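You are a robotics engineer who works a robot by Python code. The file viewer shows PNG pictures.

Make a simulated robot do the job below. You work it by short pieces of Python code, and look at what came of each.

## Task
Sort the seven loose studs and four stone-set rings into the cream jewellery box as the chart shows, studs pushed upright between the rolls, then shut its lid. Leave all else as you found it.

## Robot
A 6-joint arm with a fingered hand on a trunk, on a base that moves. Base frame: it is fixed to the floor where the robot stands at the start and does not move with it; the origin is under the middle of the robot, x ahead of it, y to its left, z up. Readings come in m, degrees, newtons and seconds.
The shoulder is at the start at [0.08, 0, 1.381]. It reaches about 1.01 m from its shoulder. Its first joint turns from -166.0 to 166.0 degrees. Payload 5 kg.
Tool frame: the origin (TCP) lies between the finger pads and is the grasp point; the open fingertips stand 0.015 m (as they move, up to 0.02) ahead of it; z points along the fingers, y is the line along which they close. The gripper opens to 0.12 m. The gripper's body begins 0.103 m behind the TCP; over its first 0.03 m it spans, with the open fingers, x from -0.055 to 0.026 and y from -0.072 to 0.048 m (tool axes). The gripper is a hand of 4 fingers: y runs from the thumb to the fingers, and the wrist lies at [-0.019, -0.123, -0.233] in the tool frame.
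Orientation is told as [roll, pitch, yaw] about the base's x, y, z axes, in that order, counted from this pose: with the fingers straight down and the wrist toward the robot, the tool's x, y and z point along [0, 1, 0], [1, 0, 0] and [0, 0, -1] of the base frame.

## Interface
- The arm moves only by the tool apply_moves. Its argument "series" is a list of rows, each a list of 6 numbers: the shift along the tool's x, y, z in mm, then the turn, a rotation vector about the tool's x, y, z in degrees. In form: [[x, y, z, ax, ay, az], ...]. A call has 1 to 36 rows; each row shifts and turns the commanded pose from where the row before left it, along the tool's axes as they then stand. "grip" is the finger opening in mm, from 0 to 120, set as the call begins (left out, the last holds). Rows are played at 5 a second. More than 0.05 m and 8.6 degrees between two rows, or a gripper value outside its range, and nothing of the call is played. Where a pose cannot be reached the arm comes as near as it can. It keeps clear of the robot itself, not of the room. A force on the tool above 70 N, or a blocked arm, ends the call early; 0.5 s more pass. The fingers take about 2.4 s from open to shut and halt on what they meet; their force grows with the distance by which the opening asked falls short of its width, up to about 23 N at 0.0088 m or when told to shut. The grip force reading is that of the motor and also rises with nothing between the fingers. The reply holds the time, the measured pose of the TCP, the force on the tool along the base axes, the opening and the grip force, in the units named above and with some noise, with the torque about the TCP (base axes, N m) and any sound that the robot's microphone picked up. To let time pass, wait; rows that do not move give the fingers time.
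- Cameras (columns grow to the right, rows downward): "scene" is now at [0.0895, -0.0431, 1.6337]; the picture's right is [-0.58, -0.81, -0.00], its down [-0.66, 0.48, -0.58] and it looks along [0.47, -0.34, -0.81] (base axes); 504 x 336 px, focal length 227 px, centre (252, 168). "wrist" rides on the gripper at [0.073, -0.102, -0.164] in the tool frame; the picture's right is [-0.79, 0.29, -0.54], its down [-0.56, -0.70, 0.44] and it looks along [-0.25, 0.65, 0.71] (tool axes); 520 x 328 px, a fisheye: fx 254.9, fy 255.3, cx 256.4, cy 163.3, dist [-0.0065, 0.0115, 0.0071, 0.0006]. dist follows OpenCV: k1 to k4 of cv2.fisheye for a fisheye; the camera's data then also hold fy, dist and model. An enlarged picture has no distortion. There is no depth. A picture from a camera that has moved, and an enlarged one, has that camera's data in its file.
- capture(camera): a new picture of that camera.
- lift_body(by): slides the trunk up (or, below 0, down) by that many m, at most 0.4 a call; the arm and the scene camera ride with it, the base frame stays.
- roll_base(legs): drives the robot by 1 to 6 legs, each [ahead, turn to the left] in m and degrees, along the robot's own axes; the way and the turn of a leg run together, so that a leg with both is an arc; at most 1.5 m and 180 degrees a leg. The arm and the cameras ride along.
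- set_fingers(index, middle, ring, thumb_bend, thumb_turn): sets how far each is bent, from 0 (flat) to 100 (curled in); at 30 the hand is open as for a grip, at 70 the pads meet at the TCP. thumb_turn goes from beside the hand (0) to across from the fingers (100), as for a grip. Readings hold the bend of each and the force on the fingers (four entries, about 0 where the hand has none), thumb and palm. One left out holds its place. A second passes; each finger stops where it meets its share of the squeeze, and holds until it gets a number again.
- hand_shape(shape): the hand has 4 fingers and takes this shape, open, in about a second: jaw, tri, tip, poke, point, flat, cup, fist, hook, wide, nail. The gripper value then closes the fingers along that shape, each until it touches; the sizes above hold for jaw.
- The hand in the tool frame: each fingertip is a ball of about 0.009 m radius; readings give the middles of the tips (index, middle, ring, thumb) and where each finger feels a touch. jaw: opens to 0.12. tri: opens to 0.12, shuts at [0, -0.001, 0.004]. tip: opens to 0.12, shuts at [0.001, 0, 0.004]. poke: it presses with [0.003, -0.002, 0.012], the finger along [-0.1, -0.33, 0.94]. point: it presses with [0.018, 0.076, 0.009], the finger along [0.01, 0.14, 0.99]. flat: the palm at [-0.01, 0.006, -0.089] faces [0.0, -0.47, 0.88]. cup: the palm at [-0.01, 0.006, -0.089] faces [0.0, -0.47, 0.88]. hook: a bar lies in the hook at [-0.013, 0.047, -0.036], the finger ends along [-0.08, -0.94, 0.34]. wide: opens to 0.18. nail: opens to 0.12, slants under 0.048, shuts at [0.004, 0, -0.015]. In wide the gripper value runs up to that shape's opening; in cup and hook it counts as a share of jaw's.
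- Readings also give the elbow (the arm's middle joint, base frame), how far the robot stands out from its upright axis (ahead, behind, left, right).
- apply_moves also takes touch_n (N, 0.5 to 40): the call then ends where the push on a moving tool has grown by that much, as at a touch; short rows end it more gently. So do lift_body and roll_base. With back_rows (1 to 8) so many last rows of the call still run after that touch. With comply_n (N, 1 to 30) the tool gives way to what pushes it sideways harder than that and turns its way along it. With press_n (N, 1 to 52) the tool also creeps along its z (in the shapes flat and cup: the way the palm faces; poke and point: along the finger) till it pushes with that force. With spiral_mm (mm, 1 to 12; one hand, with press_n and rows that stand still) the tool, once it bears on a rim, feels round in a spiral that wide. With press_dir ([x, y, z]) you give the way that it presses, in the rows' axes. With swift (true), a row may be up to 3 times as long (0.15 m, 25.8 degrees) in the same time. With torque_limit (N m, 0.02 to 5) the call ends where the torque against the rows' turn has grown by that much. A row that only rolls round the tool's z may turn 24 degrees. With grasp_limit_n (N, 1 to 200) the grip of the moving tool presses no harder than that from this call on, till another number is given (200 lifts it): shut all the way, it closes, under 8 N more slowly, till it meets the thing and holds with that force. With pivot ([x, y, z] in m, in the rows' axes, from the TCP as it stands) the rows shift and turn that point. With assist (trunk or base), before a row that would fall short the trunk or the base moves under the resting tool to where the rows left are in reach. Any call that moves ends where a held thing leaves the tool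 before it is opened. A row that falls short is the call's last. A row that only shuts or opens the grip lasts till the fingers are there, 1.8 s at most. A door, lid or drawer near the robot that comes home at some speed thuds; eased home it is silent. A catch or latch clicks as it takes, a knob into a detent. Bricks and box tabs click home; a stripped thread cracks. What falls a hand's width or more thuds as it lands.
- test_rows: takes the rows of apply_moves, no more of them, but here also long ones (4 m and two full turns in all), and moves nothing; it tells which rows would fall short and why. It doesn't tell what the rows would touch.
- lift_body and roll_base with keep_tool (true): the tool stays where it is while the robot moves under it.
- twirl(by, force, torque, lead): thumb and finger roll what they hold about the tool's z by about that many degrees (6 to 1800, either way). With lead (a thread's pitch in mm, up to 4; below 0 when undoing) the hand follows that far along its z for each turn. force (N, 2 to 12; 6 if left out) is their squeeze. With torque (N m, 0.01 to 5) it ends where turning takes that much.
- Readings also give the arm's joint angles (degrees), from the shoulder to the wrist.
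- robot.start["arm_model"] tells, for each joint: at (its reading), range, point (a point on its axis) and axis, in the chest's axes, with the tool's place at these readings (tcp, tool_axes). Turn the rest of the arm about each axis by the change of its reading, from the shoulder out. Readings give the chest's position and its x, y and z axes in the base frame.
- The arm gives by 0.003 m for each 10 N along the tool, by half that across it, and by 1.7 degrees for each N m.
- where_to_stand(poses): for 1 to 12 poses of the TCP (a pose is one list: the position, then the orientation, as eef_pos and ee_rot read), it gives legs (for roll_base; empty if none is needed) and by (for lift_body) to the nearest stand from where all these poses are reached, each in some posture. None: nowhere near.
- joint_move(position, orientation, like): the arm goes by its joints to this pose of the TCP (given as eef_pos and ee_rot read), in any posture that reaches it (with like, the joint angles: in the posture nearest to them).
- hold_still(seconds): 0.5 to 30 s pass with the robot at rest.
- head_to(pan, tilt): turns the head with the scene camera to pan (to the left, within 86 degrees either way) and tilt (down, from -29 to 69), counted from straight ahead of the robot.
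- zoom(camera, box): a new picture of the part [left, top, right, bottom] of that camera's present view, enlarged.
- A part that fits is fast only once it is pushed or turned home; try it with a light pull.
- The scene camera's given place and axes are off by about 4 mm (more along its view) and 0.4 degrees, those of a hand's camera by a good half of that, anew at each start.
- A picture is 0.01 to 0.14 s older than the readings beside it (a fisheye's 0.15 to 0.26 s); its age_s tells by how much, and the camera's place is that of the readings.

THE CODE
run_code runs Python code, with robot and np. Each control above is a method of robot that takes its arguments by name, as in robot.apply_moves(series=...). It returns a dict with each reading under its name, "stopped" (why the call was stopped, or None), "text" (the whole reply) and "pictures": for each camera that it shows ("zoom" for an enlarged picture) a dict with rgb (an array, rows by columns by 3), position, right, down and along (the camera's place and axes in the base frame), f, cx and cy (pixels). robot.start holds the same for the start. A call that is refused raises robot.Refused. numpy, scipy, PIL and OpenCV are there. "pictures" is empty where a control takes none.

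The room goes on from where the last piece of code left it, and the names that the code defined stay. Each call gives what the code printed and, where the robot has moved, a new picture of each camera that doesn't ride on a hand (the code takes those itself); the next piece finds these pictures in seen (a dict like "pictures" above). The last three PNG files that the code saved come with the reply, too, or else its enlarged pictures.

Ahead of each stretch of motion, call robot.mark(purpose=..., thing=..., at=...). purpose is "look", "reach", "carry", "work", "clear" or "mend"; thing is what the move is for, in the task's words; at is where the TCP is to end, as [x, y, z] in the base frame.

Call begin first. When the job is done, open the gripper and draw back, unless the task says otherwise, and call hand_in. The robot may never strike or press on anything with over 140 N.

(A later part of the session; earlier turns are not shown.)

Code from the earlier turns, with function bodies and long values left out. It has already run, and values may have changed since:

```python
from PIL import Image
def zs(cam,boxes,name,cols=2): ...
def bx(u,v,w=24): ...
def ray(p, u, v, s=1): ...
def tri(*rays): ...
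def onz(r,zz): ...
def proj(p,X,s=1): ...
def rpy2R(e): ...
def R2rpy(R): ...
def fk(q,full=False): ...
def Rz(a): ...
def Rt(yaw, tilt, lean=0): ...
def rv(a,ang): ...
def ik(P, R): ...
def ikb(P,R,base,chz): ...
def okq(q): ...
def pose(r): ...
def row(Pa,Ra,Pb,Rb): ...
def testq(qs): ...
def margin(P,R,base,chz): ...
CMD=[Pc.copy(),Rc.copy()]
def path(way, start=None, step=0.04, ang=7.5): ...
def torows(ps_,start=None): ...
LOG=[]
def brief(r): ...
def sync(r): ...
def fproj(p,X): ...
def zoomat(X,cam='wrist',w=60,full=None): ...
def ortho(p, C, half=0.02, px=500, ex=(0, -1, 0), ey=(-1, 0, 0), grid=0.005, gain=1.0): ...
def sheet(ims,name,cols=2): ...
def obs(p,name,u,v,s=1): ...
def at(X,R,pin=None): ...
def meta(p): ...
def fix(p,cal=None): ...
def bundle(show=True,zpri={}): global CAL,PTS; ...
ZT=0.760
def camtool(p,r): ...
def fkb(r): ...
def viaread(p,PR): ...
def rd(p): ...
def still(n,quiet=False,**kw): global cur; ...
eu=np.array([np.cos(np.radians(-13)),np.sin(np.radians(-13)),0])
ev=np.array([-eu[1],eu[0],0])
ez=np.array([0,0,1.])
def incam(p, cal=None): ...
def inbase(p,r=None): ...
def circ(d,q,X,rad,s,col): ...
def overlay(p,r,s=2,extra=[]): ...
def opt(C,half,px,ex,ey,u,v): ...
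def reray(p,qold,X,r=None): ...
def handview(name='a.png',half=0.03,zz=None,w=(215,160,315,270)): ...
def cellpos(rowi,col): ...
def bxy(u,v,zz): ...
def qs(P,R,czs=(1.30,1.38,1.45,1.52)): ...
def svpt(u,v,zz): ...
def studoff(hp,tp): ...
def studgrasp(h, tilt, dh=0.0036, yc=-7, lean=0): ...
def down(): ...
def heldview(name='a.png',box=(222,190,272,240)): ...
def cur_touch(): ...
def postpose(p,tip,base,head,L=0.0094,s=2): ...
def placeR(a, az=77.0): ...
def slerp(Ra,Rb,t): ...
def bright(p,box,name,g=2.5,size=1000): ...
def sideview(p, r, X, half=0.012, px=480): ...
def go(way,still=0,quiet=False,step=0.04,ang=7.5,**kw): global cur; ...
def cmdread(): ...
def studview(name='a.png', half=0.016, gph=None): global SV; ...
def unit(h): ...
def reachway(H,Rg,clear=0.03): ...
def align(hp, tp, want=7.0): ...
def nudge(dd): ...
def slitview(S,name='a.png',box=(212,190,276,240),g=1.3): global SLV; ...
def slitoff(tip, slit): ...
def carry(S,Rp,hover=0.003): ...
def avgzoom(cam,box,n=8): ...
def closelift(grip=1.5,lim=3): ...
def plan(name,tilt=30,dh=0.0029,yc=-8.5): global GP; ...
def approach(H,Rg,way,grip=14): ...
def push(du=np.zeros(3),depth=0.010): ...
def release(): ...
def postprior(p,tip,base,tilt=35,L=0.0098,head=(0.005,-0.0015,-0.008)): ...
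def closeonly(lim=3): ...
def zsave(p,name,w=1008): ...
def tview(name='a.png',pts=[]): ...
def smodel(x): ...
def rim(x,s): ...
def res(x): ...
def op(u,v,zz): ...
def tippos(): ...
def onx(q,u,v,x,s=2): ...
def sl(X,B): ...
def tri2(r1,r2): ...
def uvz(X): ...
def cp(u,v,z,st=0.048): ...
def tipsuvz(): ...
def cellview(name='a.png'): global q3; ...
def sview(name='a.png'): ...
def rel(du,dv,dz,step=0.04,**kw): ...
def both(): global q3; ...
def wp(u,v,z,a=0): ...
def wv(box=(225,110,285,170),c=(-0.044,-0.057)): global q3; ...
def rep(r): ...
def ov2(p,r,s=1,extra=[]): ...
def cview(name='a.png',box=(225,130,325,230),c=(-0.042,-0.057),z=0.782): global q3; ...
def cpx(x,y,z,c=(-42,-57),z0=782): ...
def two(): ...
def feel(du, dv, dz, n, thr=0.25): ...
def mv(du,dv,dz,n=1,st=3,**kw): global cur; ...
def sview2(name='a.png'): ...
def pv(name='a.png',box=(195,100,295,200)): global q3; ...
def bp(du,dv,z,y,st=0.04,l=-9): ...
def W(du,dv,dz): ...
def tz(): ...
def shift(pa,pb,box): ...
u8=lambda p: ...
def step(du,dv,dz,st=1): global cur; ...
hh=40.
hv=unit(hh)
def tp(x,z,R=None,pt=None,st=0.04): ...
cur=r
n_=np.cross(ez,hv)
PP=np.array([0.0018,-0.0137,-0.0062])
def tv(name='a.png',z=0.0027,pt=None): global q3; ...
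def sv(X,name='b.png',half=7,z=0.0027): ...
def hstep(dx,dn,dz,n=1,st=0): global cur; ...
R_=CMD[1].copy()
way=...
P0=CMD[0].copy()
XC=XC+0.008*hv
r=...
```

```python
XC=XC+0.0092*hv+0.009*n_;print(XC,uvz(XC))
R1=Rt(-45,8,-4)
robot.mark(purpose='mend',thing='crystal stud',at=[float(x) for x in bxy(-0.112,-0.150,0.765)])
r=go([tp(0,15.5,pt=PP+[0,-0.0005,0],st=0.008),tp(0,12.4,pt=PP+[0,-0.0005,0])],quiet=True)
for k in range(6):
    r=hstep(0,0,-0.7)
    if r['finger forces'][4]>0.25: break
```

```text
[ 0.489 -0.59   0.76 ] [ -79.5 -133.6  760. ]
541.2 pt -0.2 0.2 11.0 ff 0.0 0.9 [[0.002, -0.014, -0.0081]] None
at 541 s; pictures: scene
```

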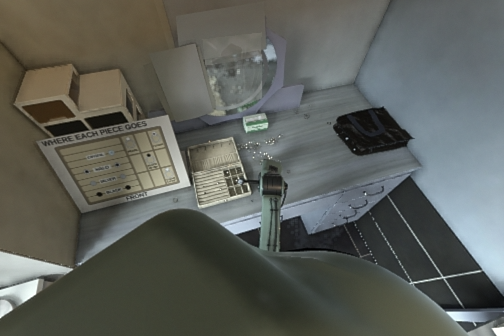

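```python
PP=np.array([0.002,-0.014,-0.0062]);T0=CMD[0]+CMD[1]@PP;XN=bxy(-0.110,-0.164,T0[2]-0.0003)
hh=77.;hv=unit(hh);n_=np.cross(ez,hv);R1=Rt(-13,8,-4);XC=XN.copy();XC[2]=ZT
print(qs(*at(XN,R1,PP),[1.35]))
r=go([at(XN,R1,PP)],still=1,step=0.009,ang=7,quiet=True);print(r['finger forces'],r.get('touch'),r['stopped'],uvz(pose(r)[0]+pose(r)[1]@PP))
```

```text
[[-31, 2, 101, 29, -73, -34]]
[0.0, 0.1, 0.1, 0.1, 0.1, 0.0] None None [-108.9 -163.6  769.2]
at 543 s; pictures: scene
```

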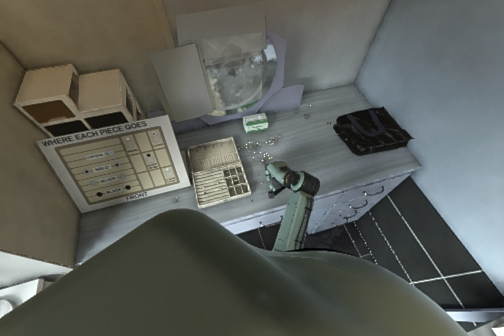

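```python
r=robot.hold_still(seconds=0.5);cur=r
p=avgzoom('wrist',[120,110,320,310],1);q3=inbase(p,cur)
sheet([overlay(u8(p),cur,1,extra=[PP]).resize((750,750),Image.BICUBIC),ortho(dict(q3,rgb=p['rgb']),bxy(-0.095,-0.14,0.763),0.0375,750,ex=-ev,ey=-eu,grid=0.005,gain=1.3)],'a.png')
p5=sv(bxy(-0.095,-0.14,0.763),half=12)
```

```text
noise 0.0
noise 1.1306876143669438
at 543 s; pictures: scene, a.png, b.png
```

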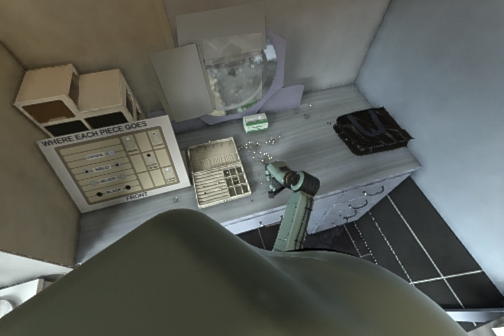

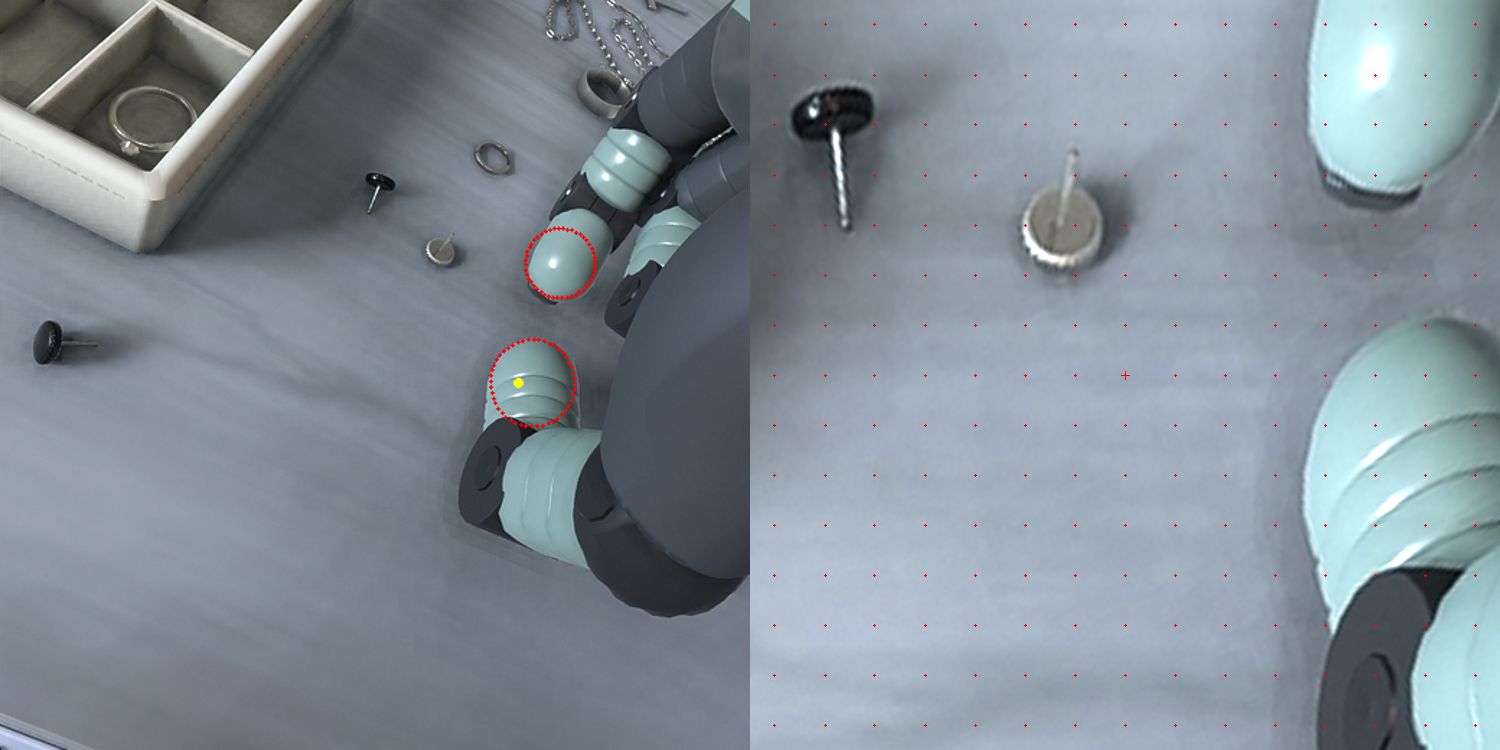

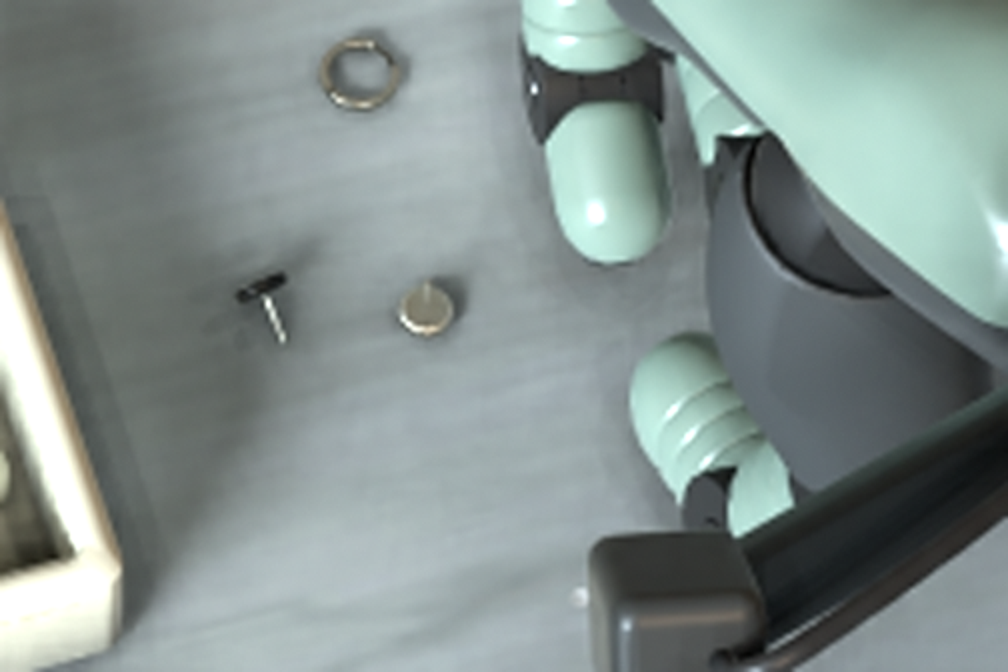

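```python
XC=bxy(-0.0798,-0.1337,ZT);R1=Rt(-13,10,-4);PP=np.array([0.0015,-0.014,-0.0062])
P0=CMD[0].copy()
r=go([(P0+0.007*ez+0.004*hv,CMD[1]),tp(-4,17,pt=PP,st=0.015),tp(0,15,pt=PP),tp(0,12.4,pt=PP)],quiet=True)
for k in range(6):
    r=hstep(0,0,-0.7)
    if r['finger forces'][4]>0.25: break
```

```text
544.9 pt 0.2 0.5 12.6 ff 0.0 0.0 [] None
545.3 pt 0.2 -0.2 11.1 ff 0.0 0.0 [] None
545.8 pt 0.1 -0.3 10.6 ff 0.0 1.4 [[0.0008, -0.0129, -0.0063]] None
at 546 s; pictures: scene
```

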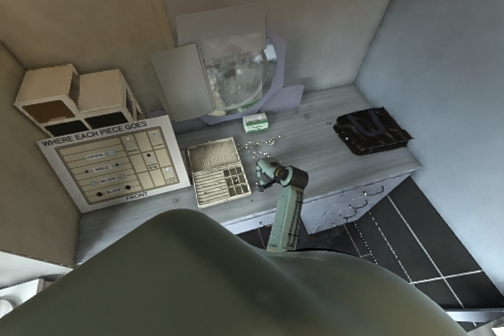

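```python
P0=CMD[0].copy();R_=CMD[1].copy()
way=[(P0+(x*hv+z*ez)*1e-3,R_,0.005) for x,z in ((4.3,0.9),(8,0.6),(10.5,-0.6),(12.3,-2.0),(13.6,-3.5),(14.8,-5.2),(15.7,-6.9),(16.1,-8.0))]
r=go(way,still=1,quiet=True,touch_n=3);print(r['finger forces'],r.get('touch'),r['stopped'],uvz(pose(r)[0]+pose(r)[1]@PP))
p5=sv(XC+0.005*ez,half=10)
```

```text
[0.0, 0.0, 0.0, 0.0, 2.7, 0.1] [None, None, None, [0.0019, -0.013, -0.0073]] stopped in row 6: the force on the tool changed by as much as was asked; the commanded pose now lies on the row's line, as far along as the tool got [ -80.2 -121.5  769. ]
noise 1.1279405495983224
at 547 s; pictures: scene, b.png
```

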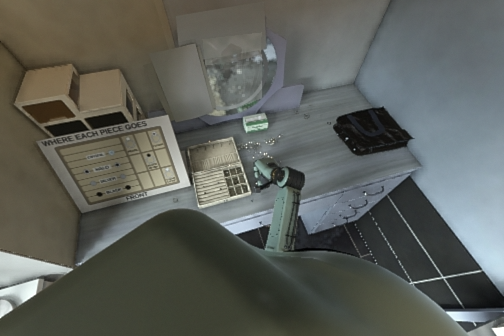

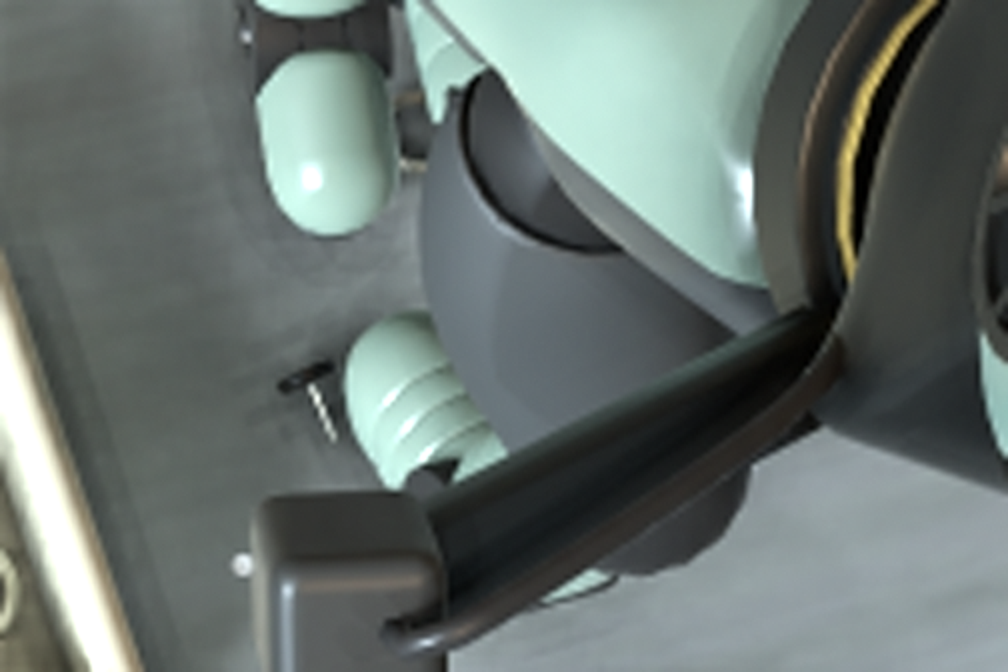

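```python
PP=np.array([0.0019,-0.0132,-0.0066]);T0=CMD[0]+CMD[1]@PP;print(uvz(T0))
Ra=Rt(-13,-12,-3);XN=T0-0.046*ev-0.012*eu
r=go([at(T0-0.002*ev+0.0002*ez,Ra,PP),at(XN+0.0002*ez,Ra,PP)+(0.008,)],still=1,quiet=True,touch_n=5);print(r['finger forces'],r.get('touch'),r['stopped'],uvz(pose(r)[0]+pose(r)[1]@PP))
XC=XN.copy();XC[2]=ZT;R1=Rt(-13,-25,-1);TE=np.array([0.0086,-0.0133,-0.0062]);P0=CMD[0].copy()
r=go([(P0+0.005*ez,CMD[1],0.003),tp(-7,17),tp(-8,14),tp(-7,10.3)],still=3,quiet=True);tv(pt=TE)
```

```text
[ -79.4 -121.2  769.5]
[0.1, 0.1, 0.0, 0.0, 0.3, 0.0] None None [ -91.8 -168.4  770.8]
noise 1.6403968874483559
pt along -8.2 across 0.0 z 9.1 cam [116.5  92.1 122.8]
at 552 s; pictures: scene, a.png
```

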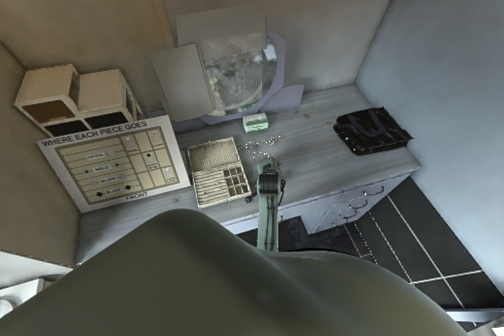

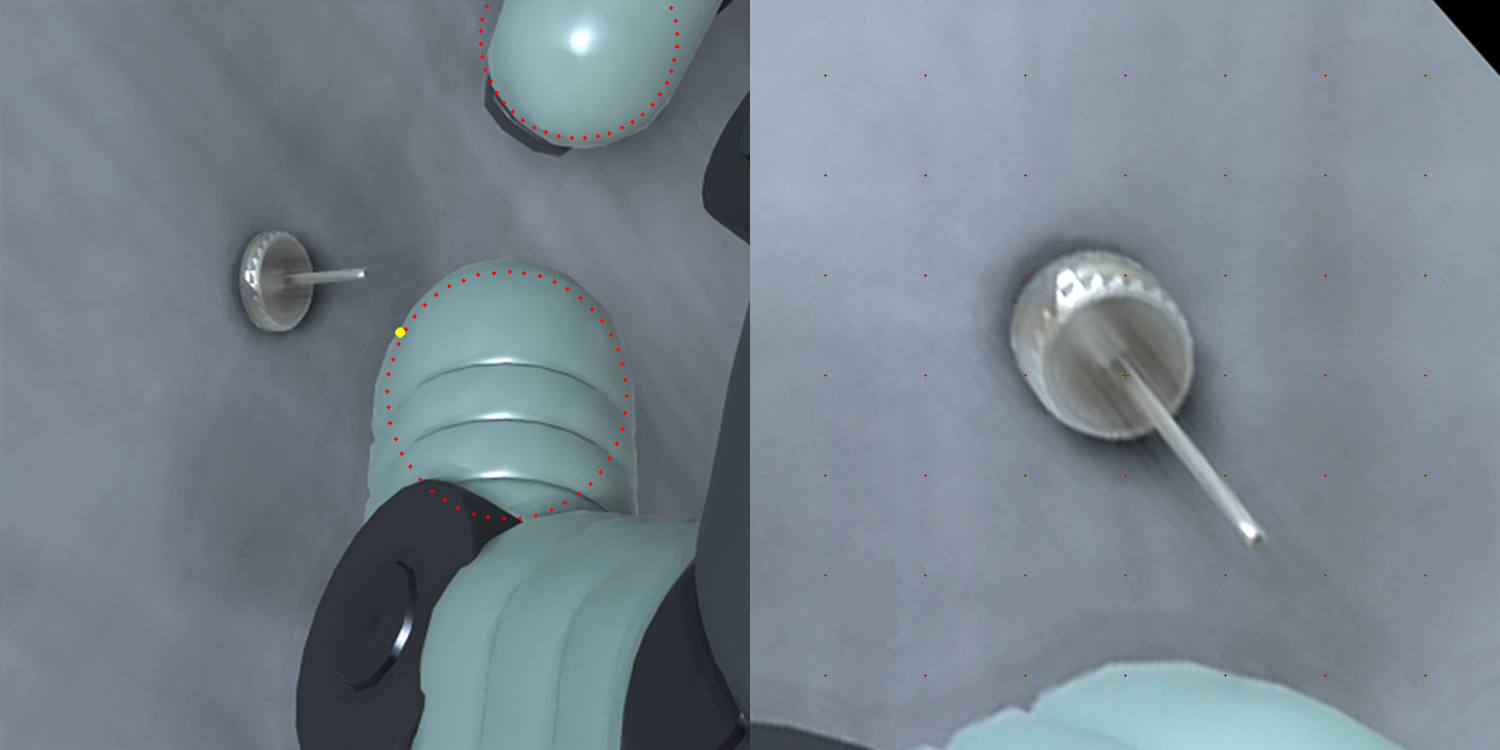

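```python
PP=TE.copy();r=hstep(13,0,0.4,4,3);tv(pt=TE)
```

```text
553.8 pt 6.3 0.2 11.4 ff 0.1 0.0 [] None
noise 1.16242790236651
pt along 6.3 across 0.2 z 11.4 cam [131.   92.3 125.1]
at 554 s; pictures: scene, a.png
```

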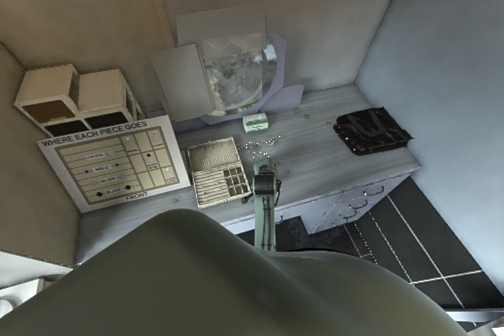

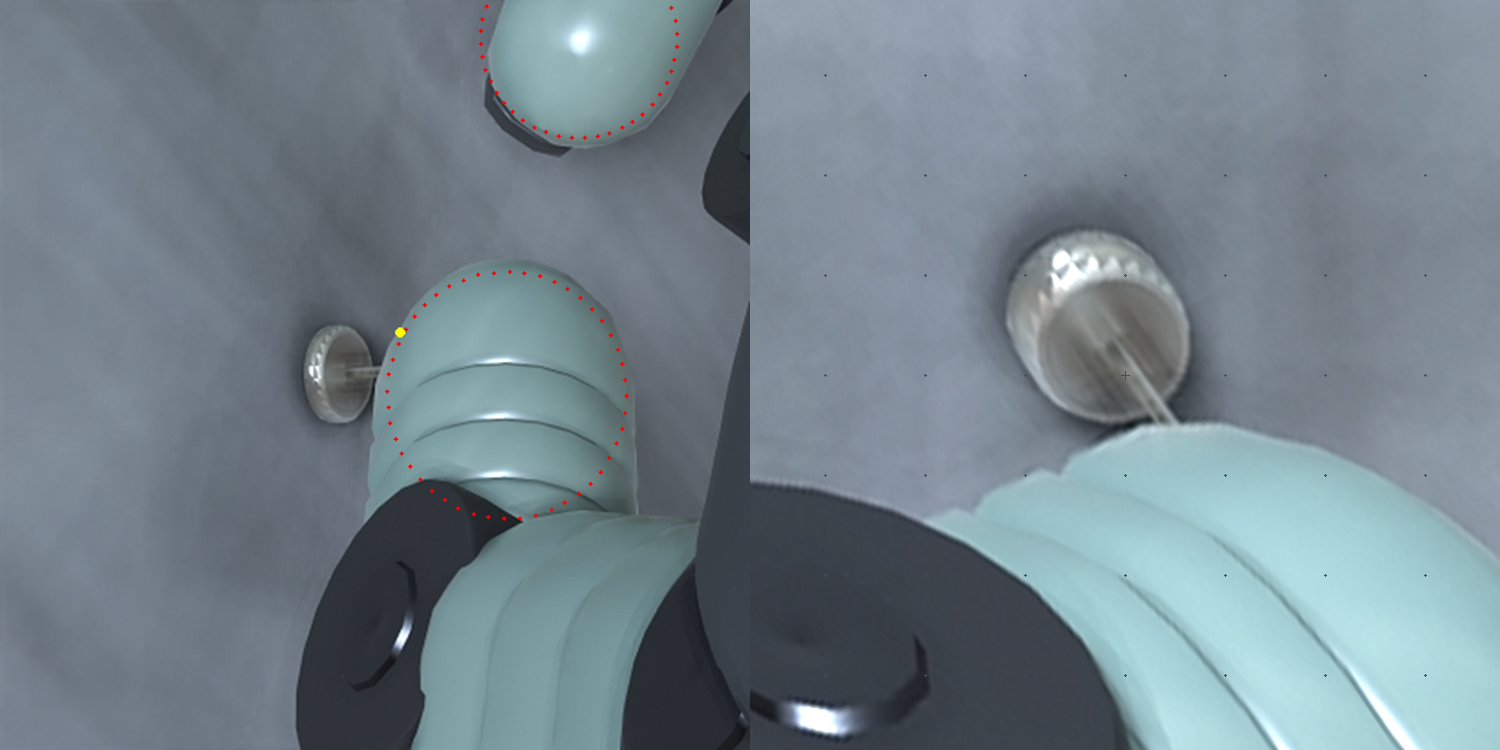

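```python
r=hstep(-10,0,0.8,2);r=hstep(0,0.3,-2.1,1,1);r=hstep(9.5,0,0,4,3);tv(pt=TE)
```

```text
554.7 pt -4.3 -0.5 10.6 ff 0.1 0.0 [] None
555.2 pt -4.7 -0.8 9.4 ff 0.0 0.0 [] None
556.7 pt 6.5 0.2 9.2 ff 0.0 0.0 [] None
noise 1.4641657205037597
pt along 6.5 across 0.2 z 9.2 cam [131.2  92.3 122.9]
at 557 s; pictures: scene, a.png
```

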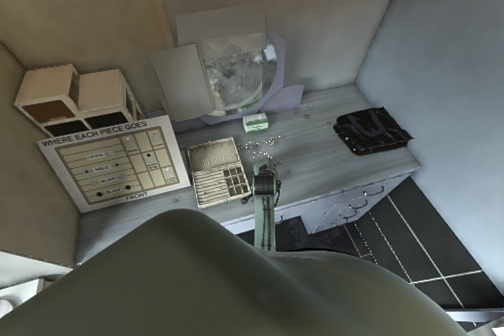

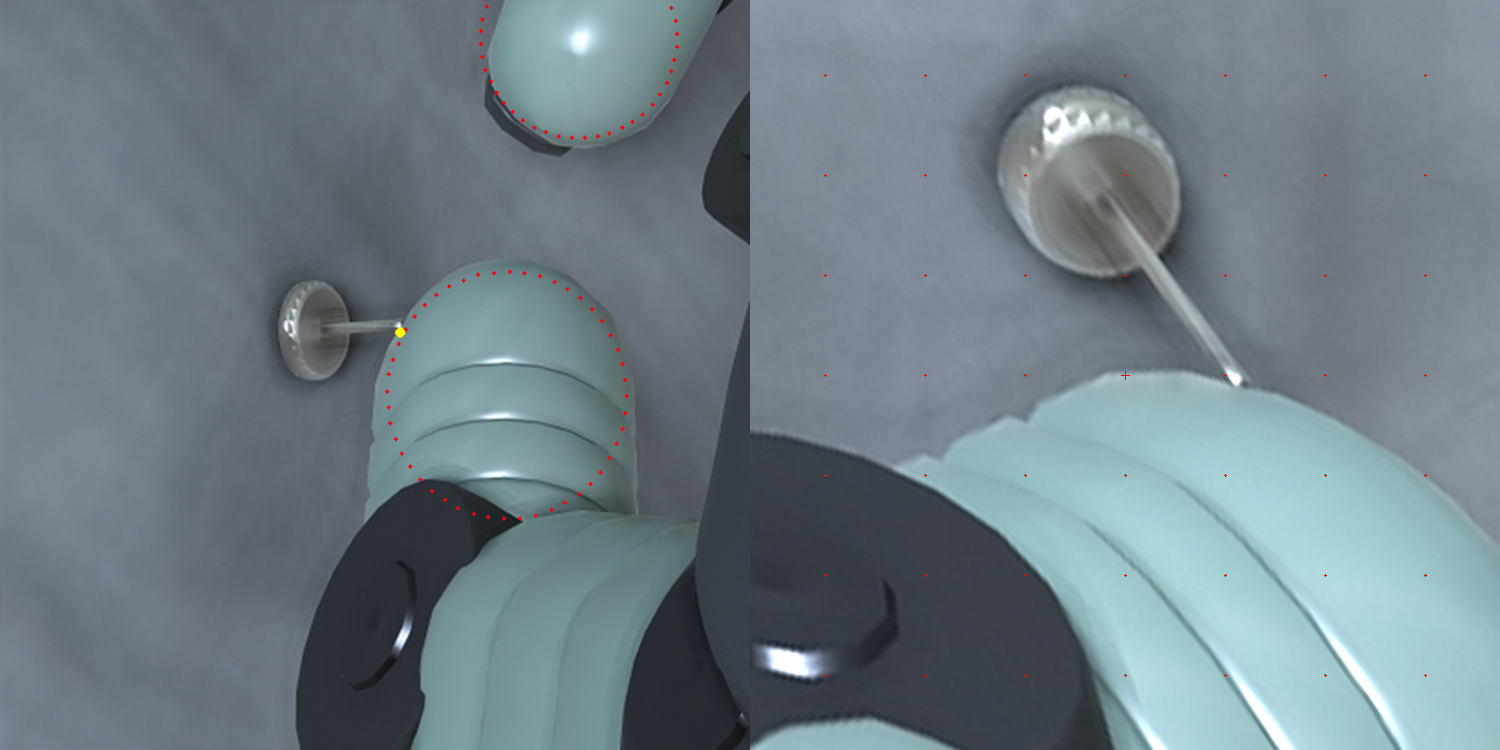

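```python
T0=CMD[0]+CMD[1]@TE;zc=(T0[2]-ZT)*1e3;print(zc)
XC=T0+0.0005*hv;XC[2]=ZT;hv0=hv.copy()
hh=25.;hv=unit(hh);n_=np.cross(ez,hv);R1=Rt(hh-90,-25,-1)
r=go([(CMD[0]-0.003*hv0+0.001*ez,CMD[1]),at(XC-0.005*unit(50)+(zc+1.5)*1e-3*ez,Rt(-40,-25,-1),TE),tp(-6,zc+1.5),tp(-5,zc)],still=3,quiet=True);tv(pt=TE)
```

```text
8.900875968661959
noise 1.5252550247929035
pt along -4.2 across 0.8 z 10.3 cam [119.8  93.2 124.6]
at 559 s; pictures: scene, a.png
```

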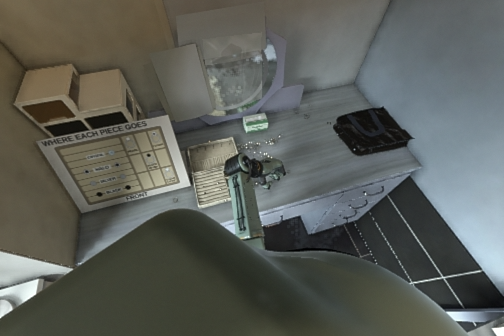

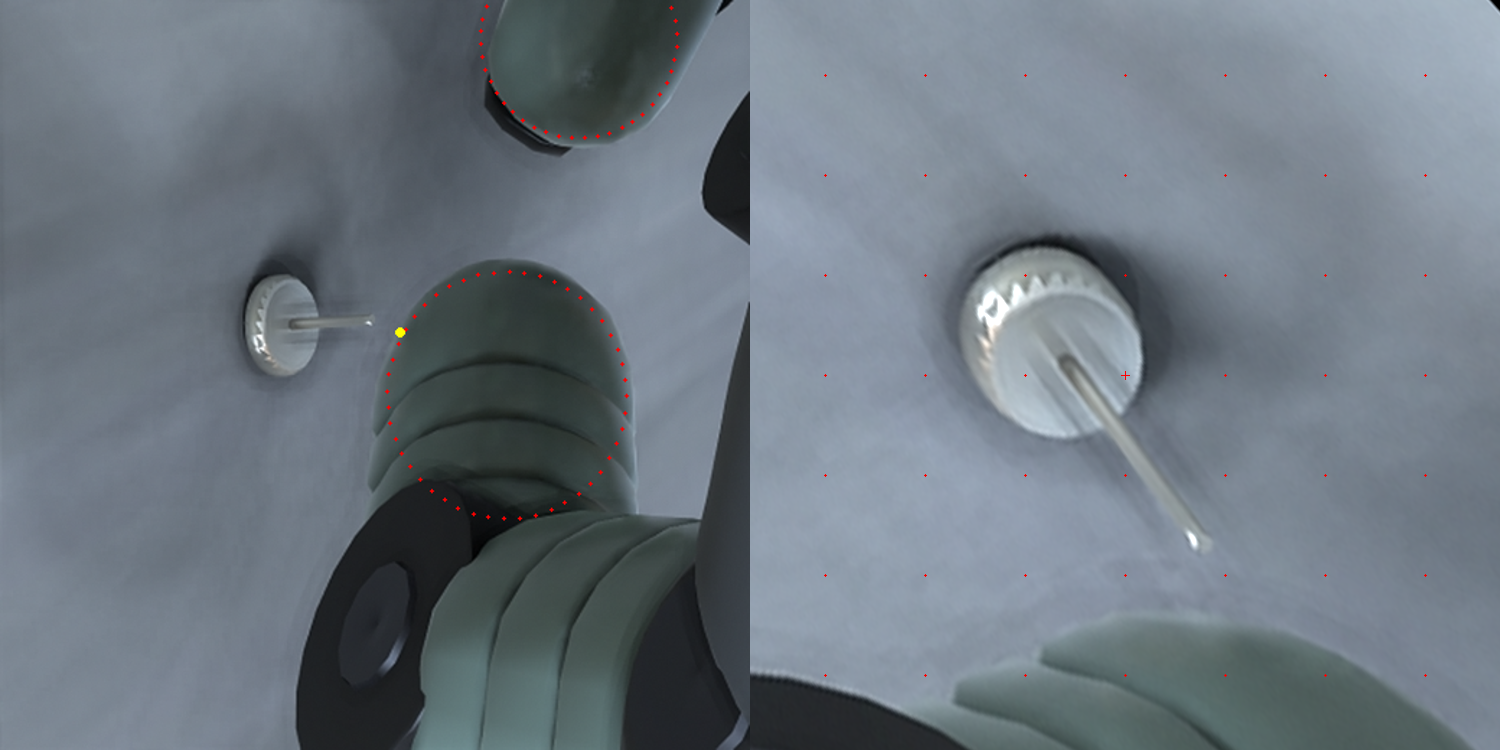

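```python
r=hstep(2,2.0,0,1,0);r=hstep(8.5,0,0.2,3,3);tv(pt=TE)
```

```text
559.9 pt -3.0 1.5 9.3 ff 0.0 0.0 [] None
561.2 pt 7.6 2.1 9.7 ff 0.0 0.0 [] None
noise 4.532105041722955
pt along 7.6 across 2.1 z 9.7 cam [131.6  94.4 124. ]
at 561 s; pictures: scene, a.png
```

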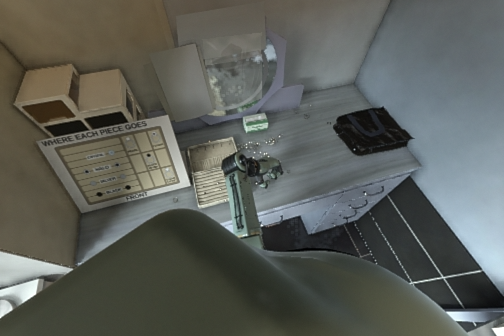

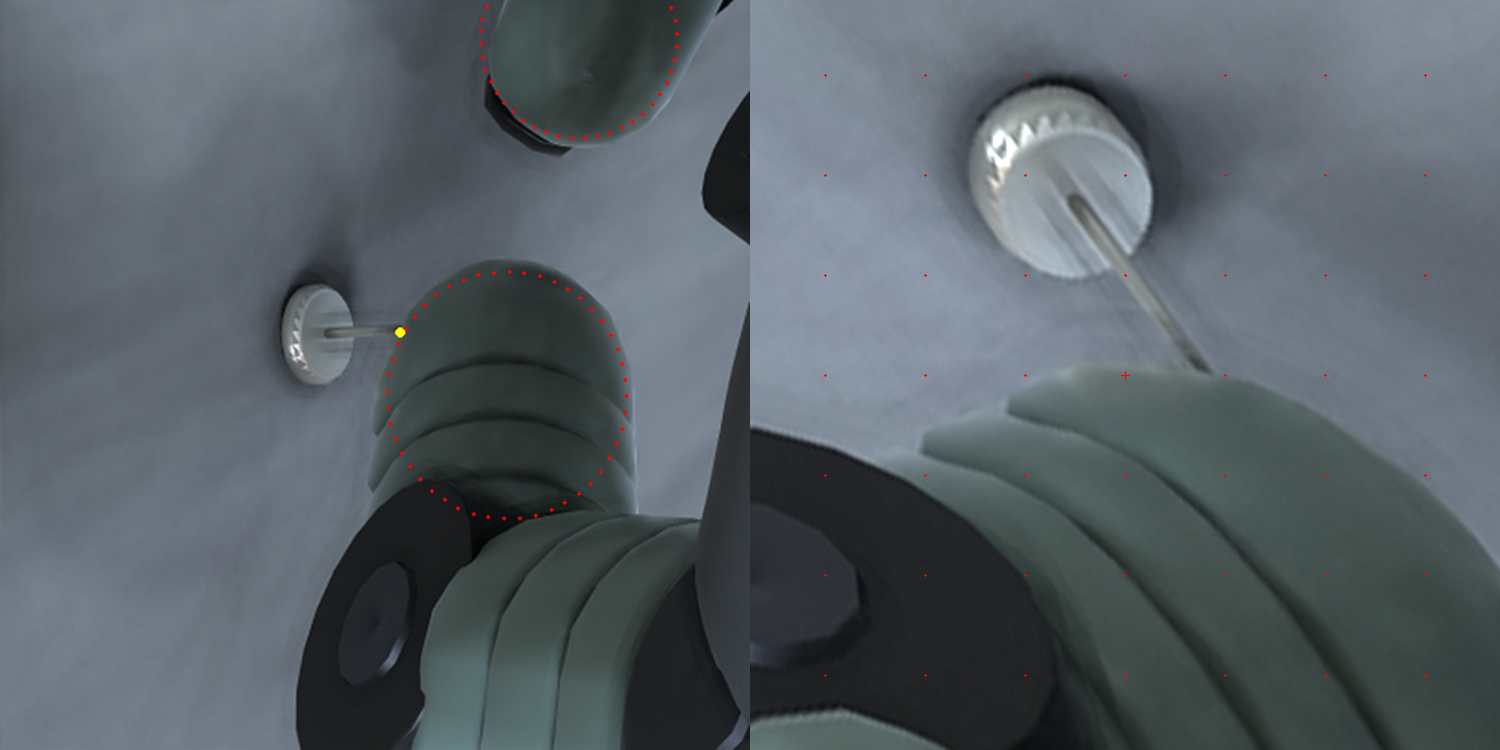

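```python
T0=CMD[0]+CMD[1]@TE;XC=T0+0.0004*hv;XC[2]=ZT;P0=CMD[0].copy();R_=CMD[1].copy()
pts=[(-7,0),(-13,0),(-13,0),(6.5,0.2),(9,-0.7),(10.8,-2.2),(12.2,-3.8),(13.2,-5.2)]
rows=torows([(P0+(x*hv+z*ez)*1e-3,R_) for x,z in pts])+[[0]*6]*3
r=robot.apply_moves(series=rows);cur=r;LOG.append(r);CMD[0]=P0+(pts[-1][0]*hv+pts[-1][1]*ez)*1e-3;print(r['finger forces'],r.get('touch'),r['stopped'])
XC=XC+0.008*hv;tv(pt=TE,z=0.0042)
```

```text
[0.0, 0.0, 0.1, 0.1, 0.1, 0.1] None None
noise 3.5492723864705717
pt along 5.0 across 0.0 z 5.3 cam [129.   92.4 119.6]
at 564 s; pictures: scene, a.png
```

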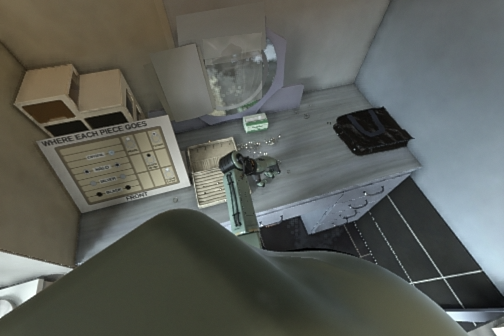

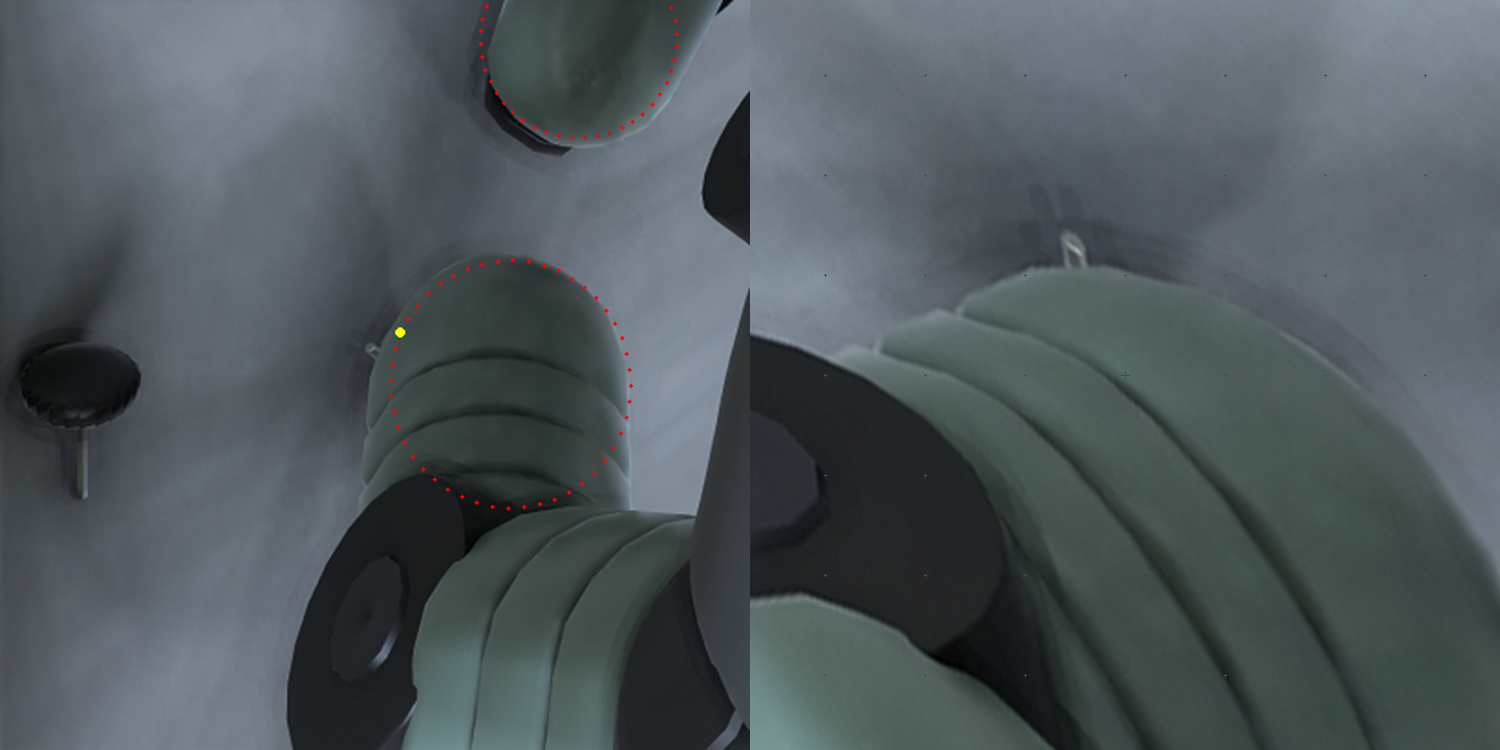

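```python
tv();sv(XC)
```

```text
noise 1.2464105468778799
pt along 5.0 across 0.0 z 5.3 cam [129.   92.4 119.6]
noise 1.1302622211316347
at 564 s; pictures: a.png, b.png
```

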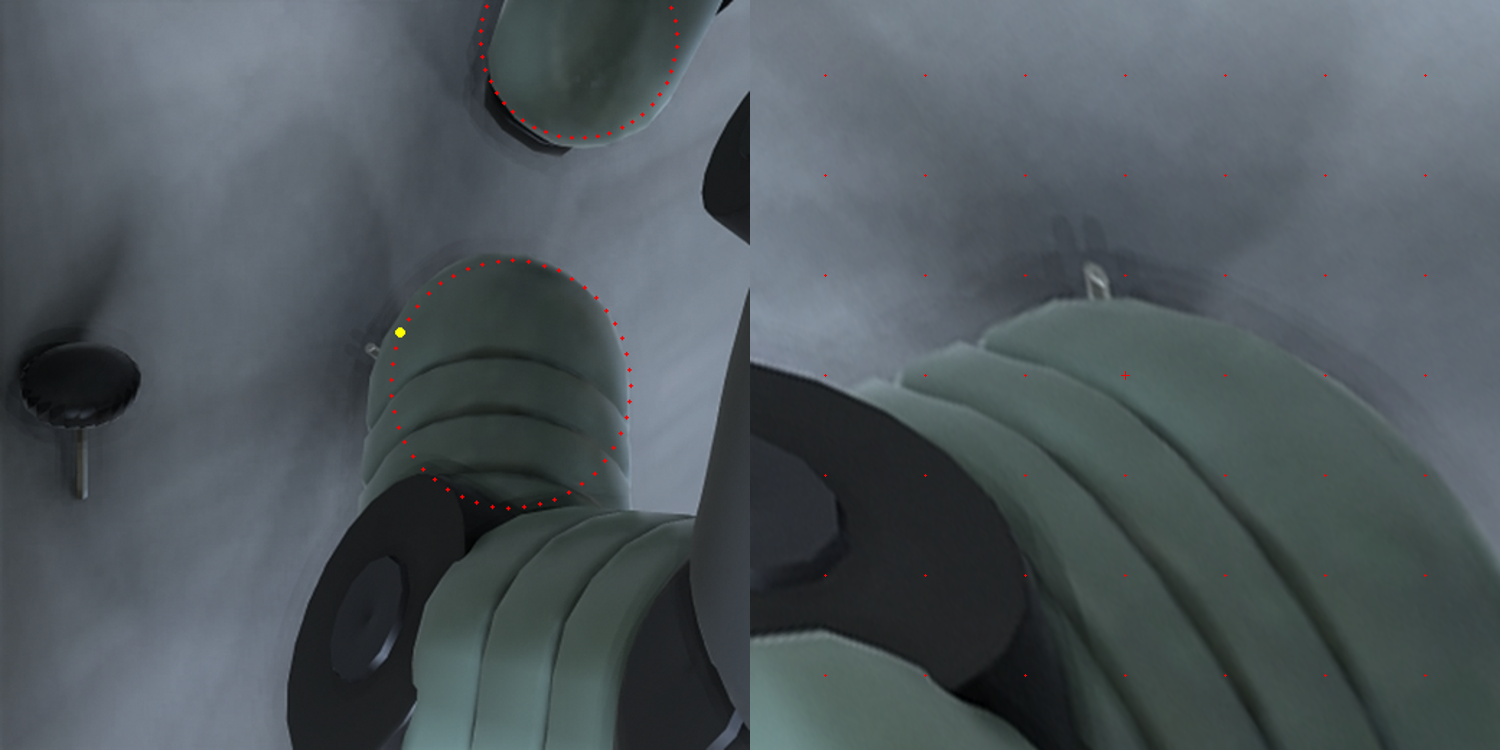

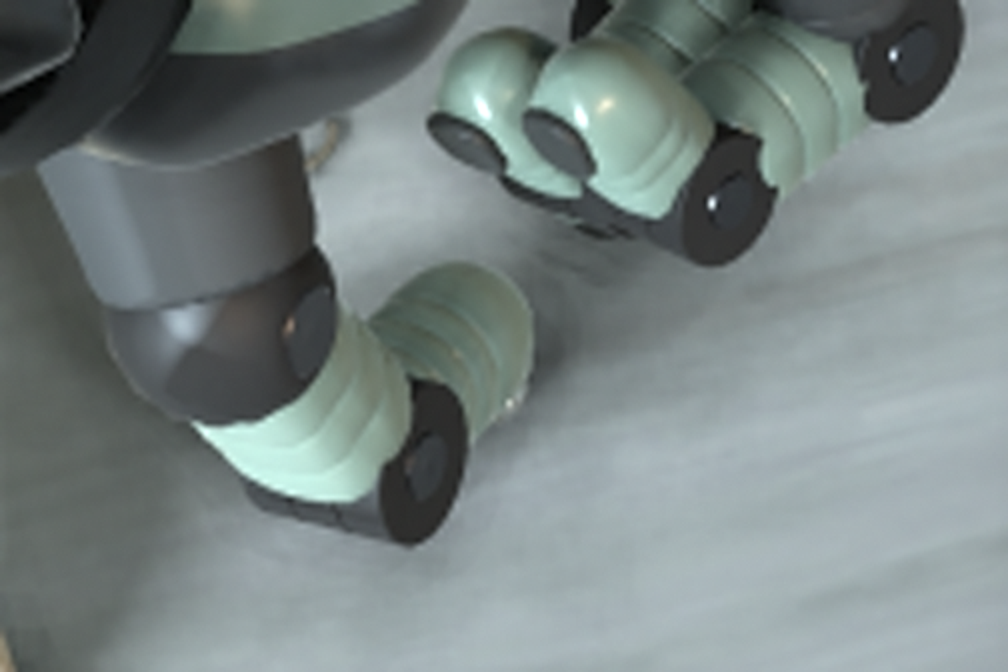

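```python
robot.mark(purpose='clear',thing='crystal stud',at=list(CMD[0]+0.014*ez))
hstep(0,0,4,1,0);hstep(-6,0,8,1,3)
tv(z=0.0042);sv(XC)
```

```text
564.4 pt 4.9 -0.7 8.4 ff 0.0 0.0 [] None
565.3 pt -1.0 0.1 17.4 ff 0.1 0.1 [] None
noise 1.8037851201070447
pt along -1.0 across 0.1 z 17.4 cam [123.   92.5 131.7]
noise 1.1319111531314345
at 565 s; pictures: scene, a.png, b.png
```

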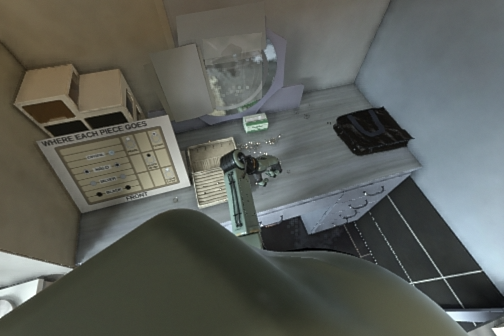

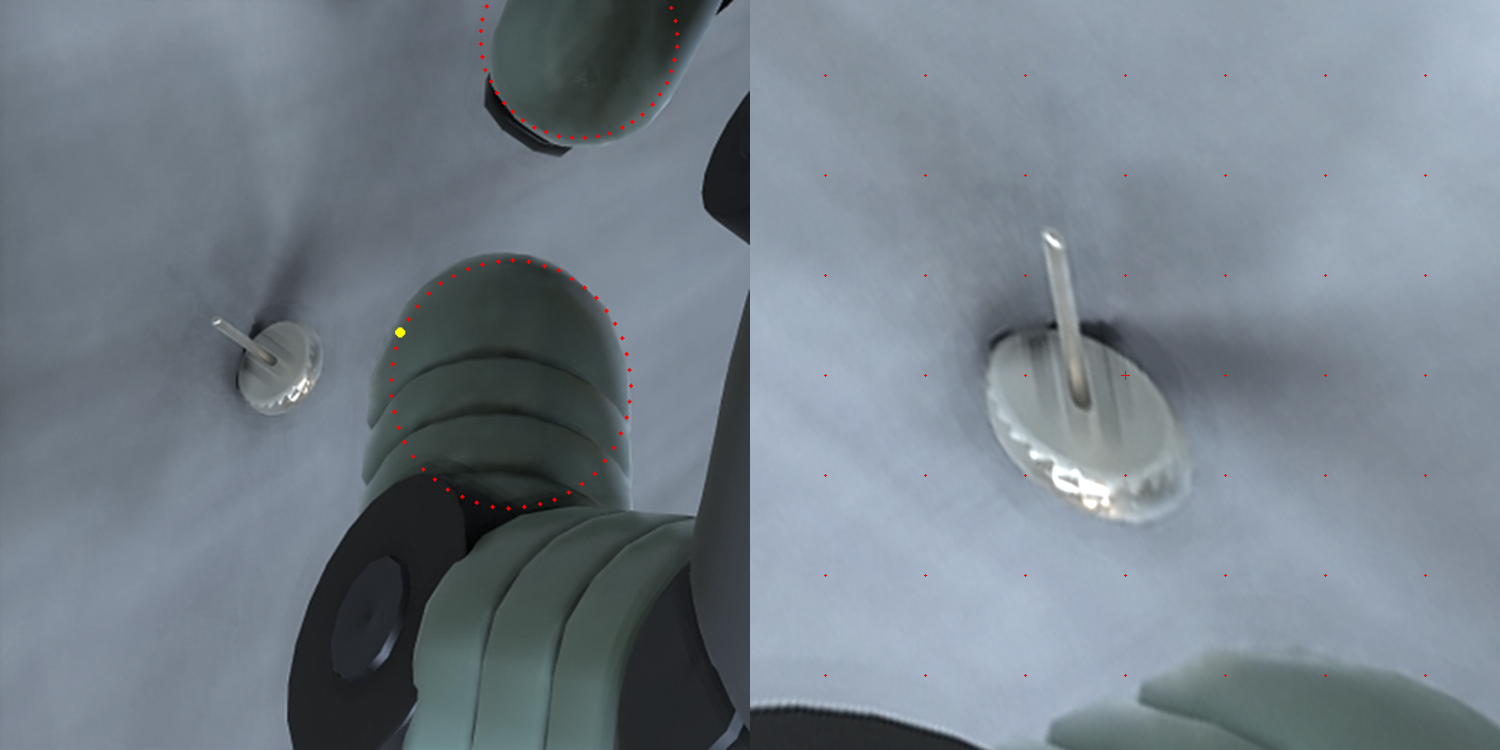

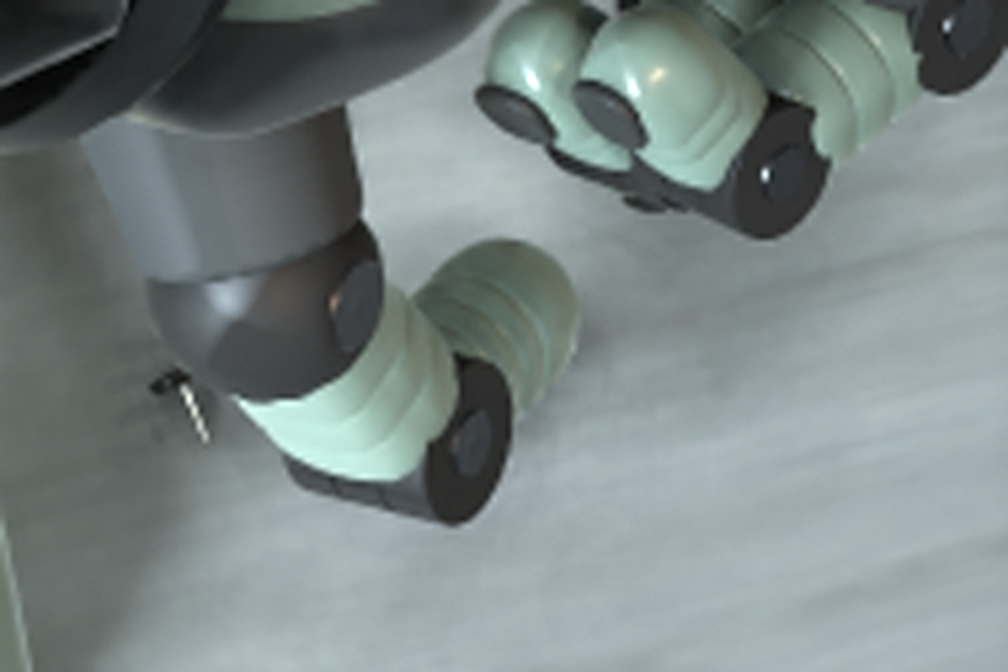

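```python
def o2w(u,v,z=0.0042):
    return XC+(375-v)/20*1e-3*hv+(1125-u)/20*1e-3*np.cross(ez,hv)+z*ez
Tt=o2w(1051,234);Bb=o2w(1083,403);d=Tt-Bb;hh=np.degrees(np.arctan2(d[1],d[0]));print(hh,np.linalg.norm(d)*1e3)
hv=unit(hh);n_=np.cross(ez,hv)
XC=Bb-0.0027*hv;XC[2]=ZT;print(XC,uvz(XC))
R2_=Rt(hh-90,25);TE2=np.array([0.0088,-0.0152,-0.0065]);PP=TE2
way=[tp(-10,17,slerp(CMD[1],R2_,0.85),TE2),tp(-6,10,R2_,TE2),tp(-5,6.8,R2_,TE2,0.004)]
print(robot.test_rows(series=torows(path(way)))['text'][:200])
robot.mark(purpose='reach',thing='crystal stud',at=list(way[-1][0]))
r=go(way,still=3)
tv(z=0.0042)
```

```text
35.72196905939112 8.60014534760895
[ 0.4784 -0.6067  0.76  ] [ -86.1 -152.3  760. ]
every row is in reach
fingertips at the last pose, as now bent (base frame): [[0.488, -0.64, 0.772], [0.45, -0.641, 0.802], [0.428, -0.652, 0.802], [0.465, -0.613, 0.774]]
t 567.8 pos [0.479, -0.6249, 0.7577] rot [24.9, 0.1, -54.3] F [1.2, -0.6, -0.7] open 0.0155 gf 0.0 ff [0.0, 0.1, 0.0, 0.0, 0.0, 0.0] stop None
  tips [0.0057, 0.0172, -0.0149] [0.0025, -0.018, -0.0172] q [-34.7, -3.3, 0.0, 102.9, 15.8, -58.9, 14.7] chz 1.3499
   ['mean force: [0.16, 0.01, 0.25]', "joints allow a turn about the tool's z of: [100.0, -160.0]"]
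noise 1.2882698576920648
pt along -4.9 across 0.0 z 7.3 cam [-12.2  86.6 177.5]
at 568 s; pictures: scene, a.png
```

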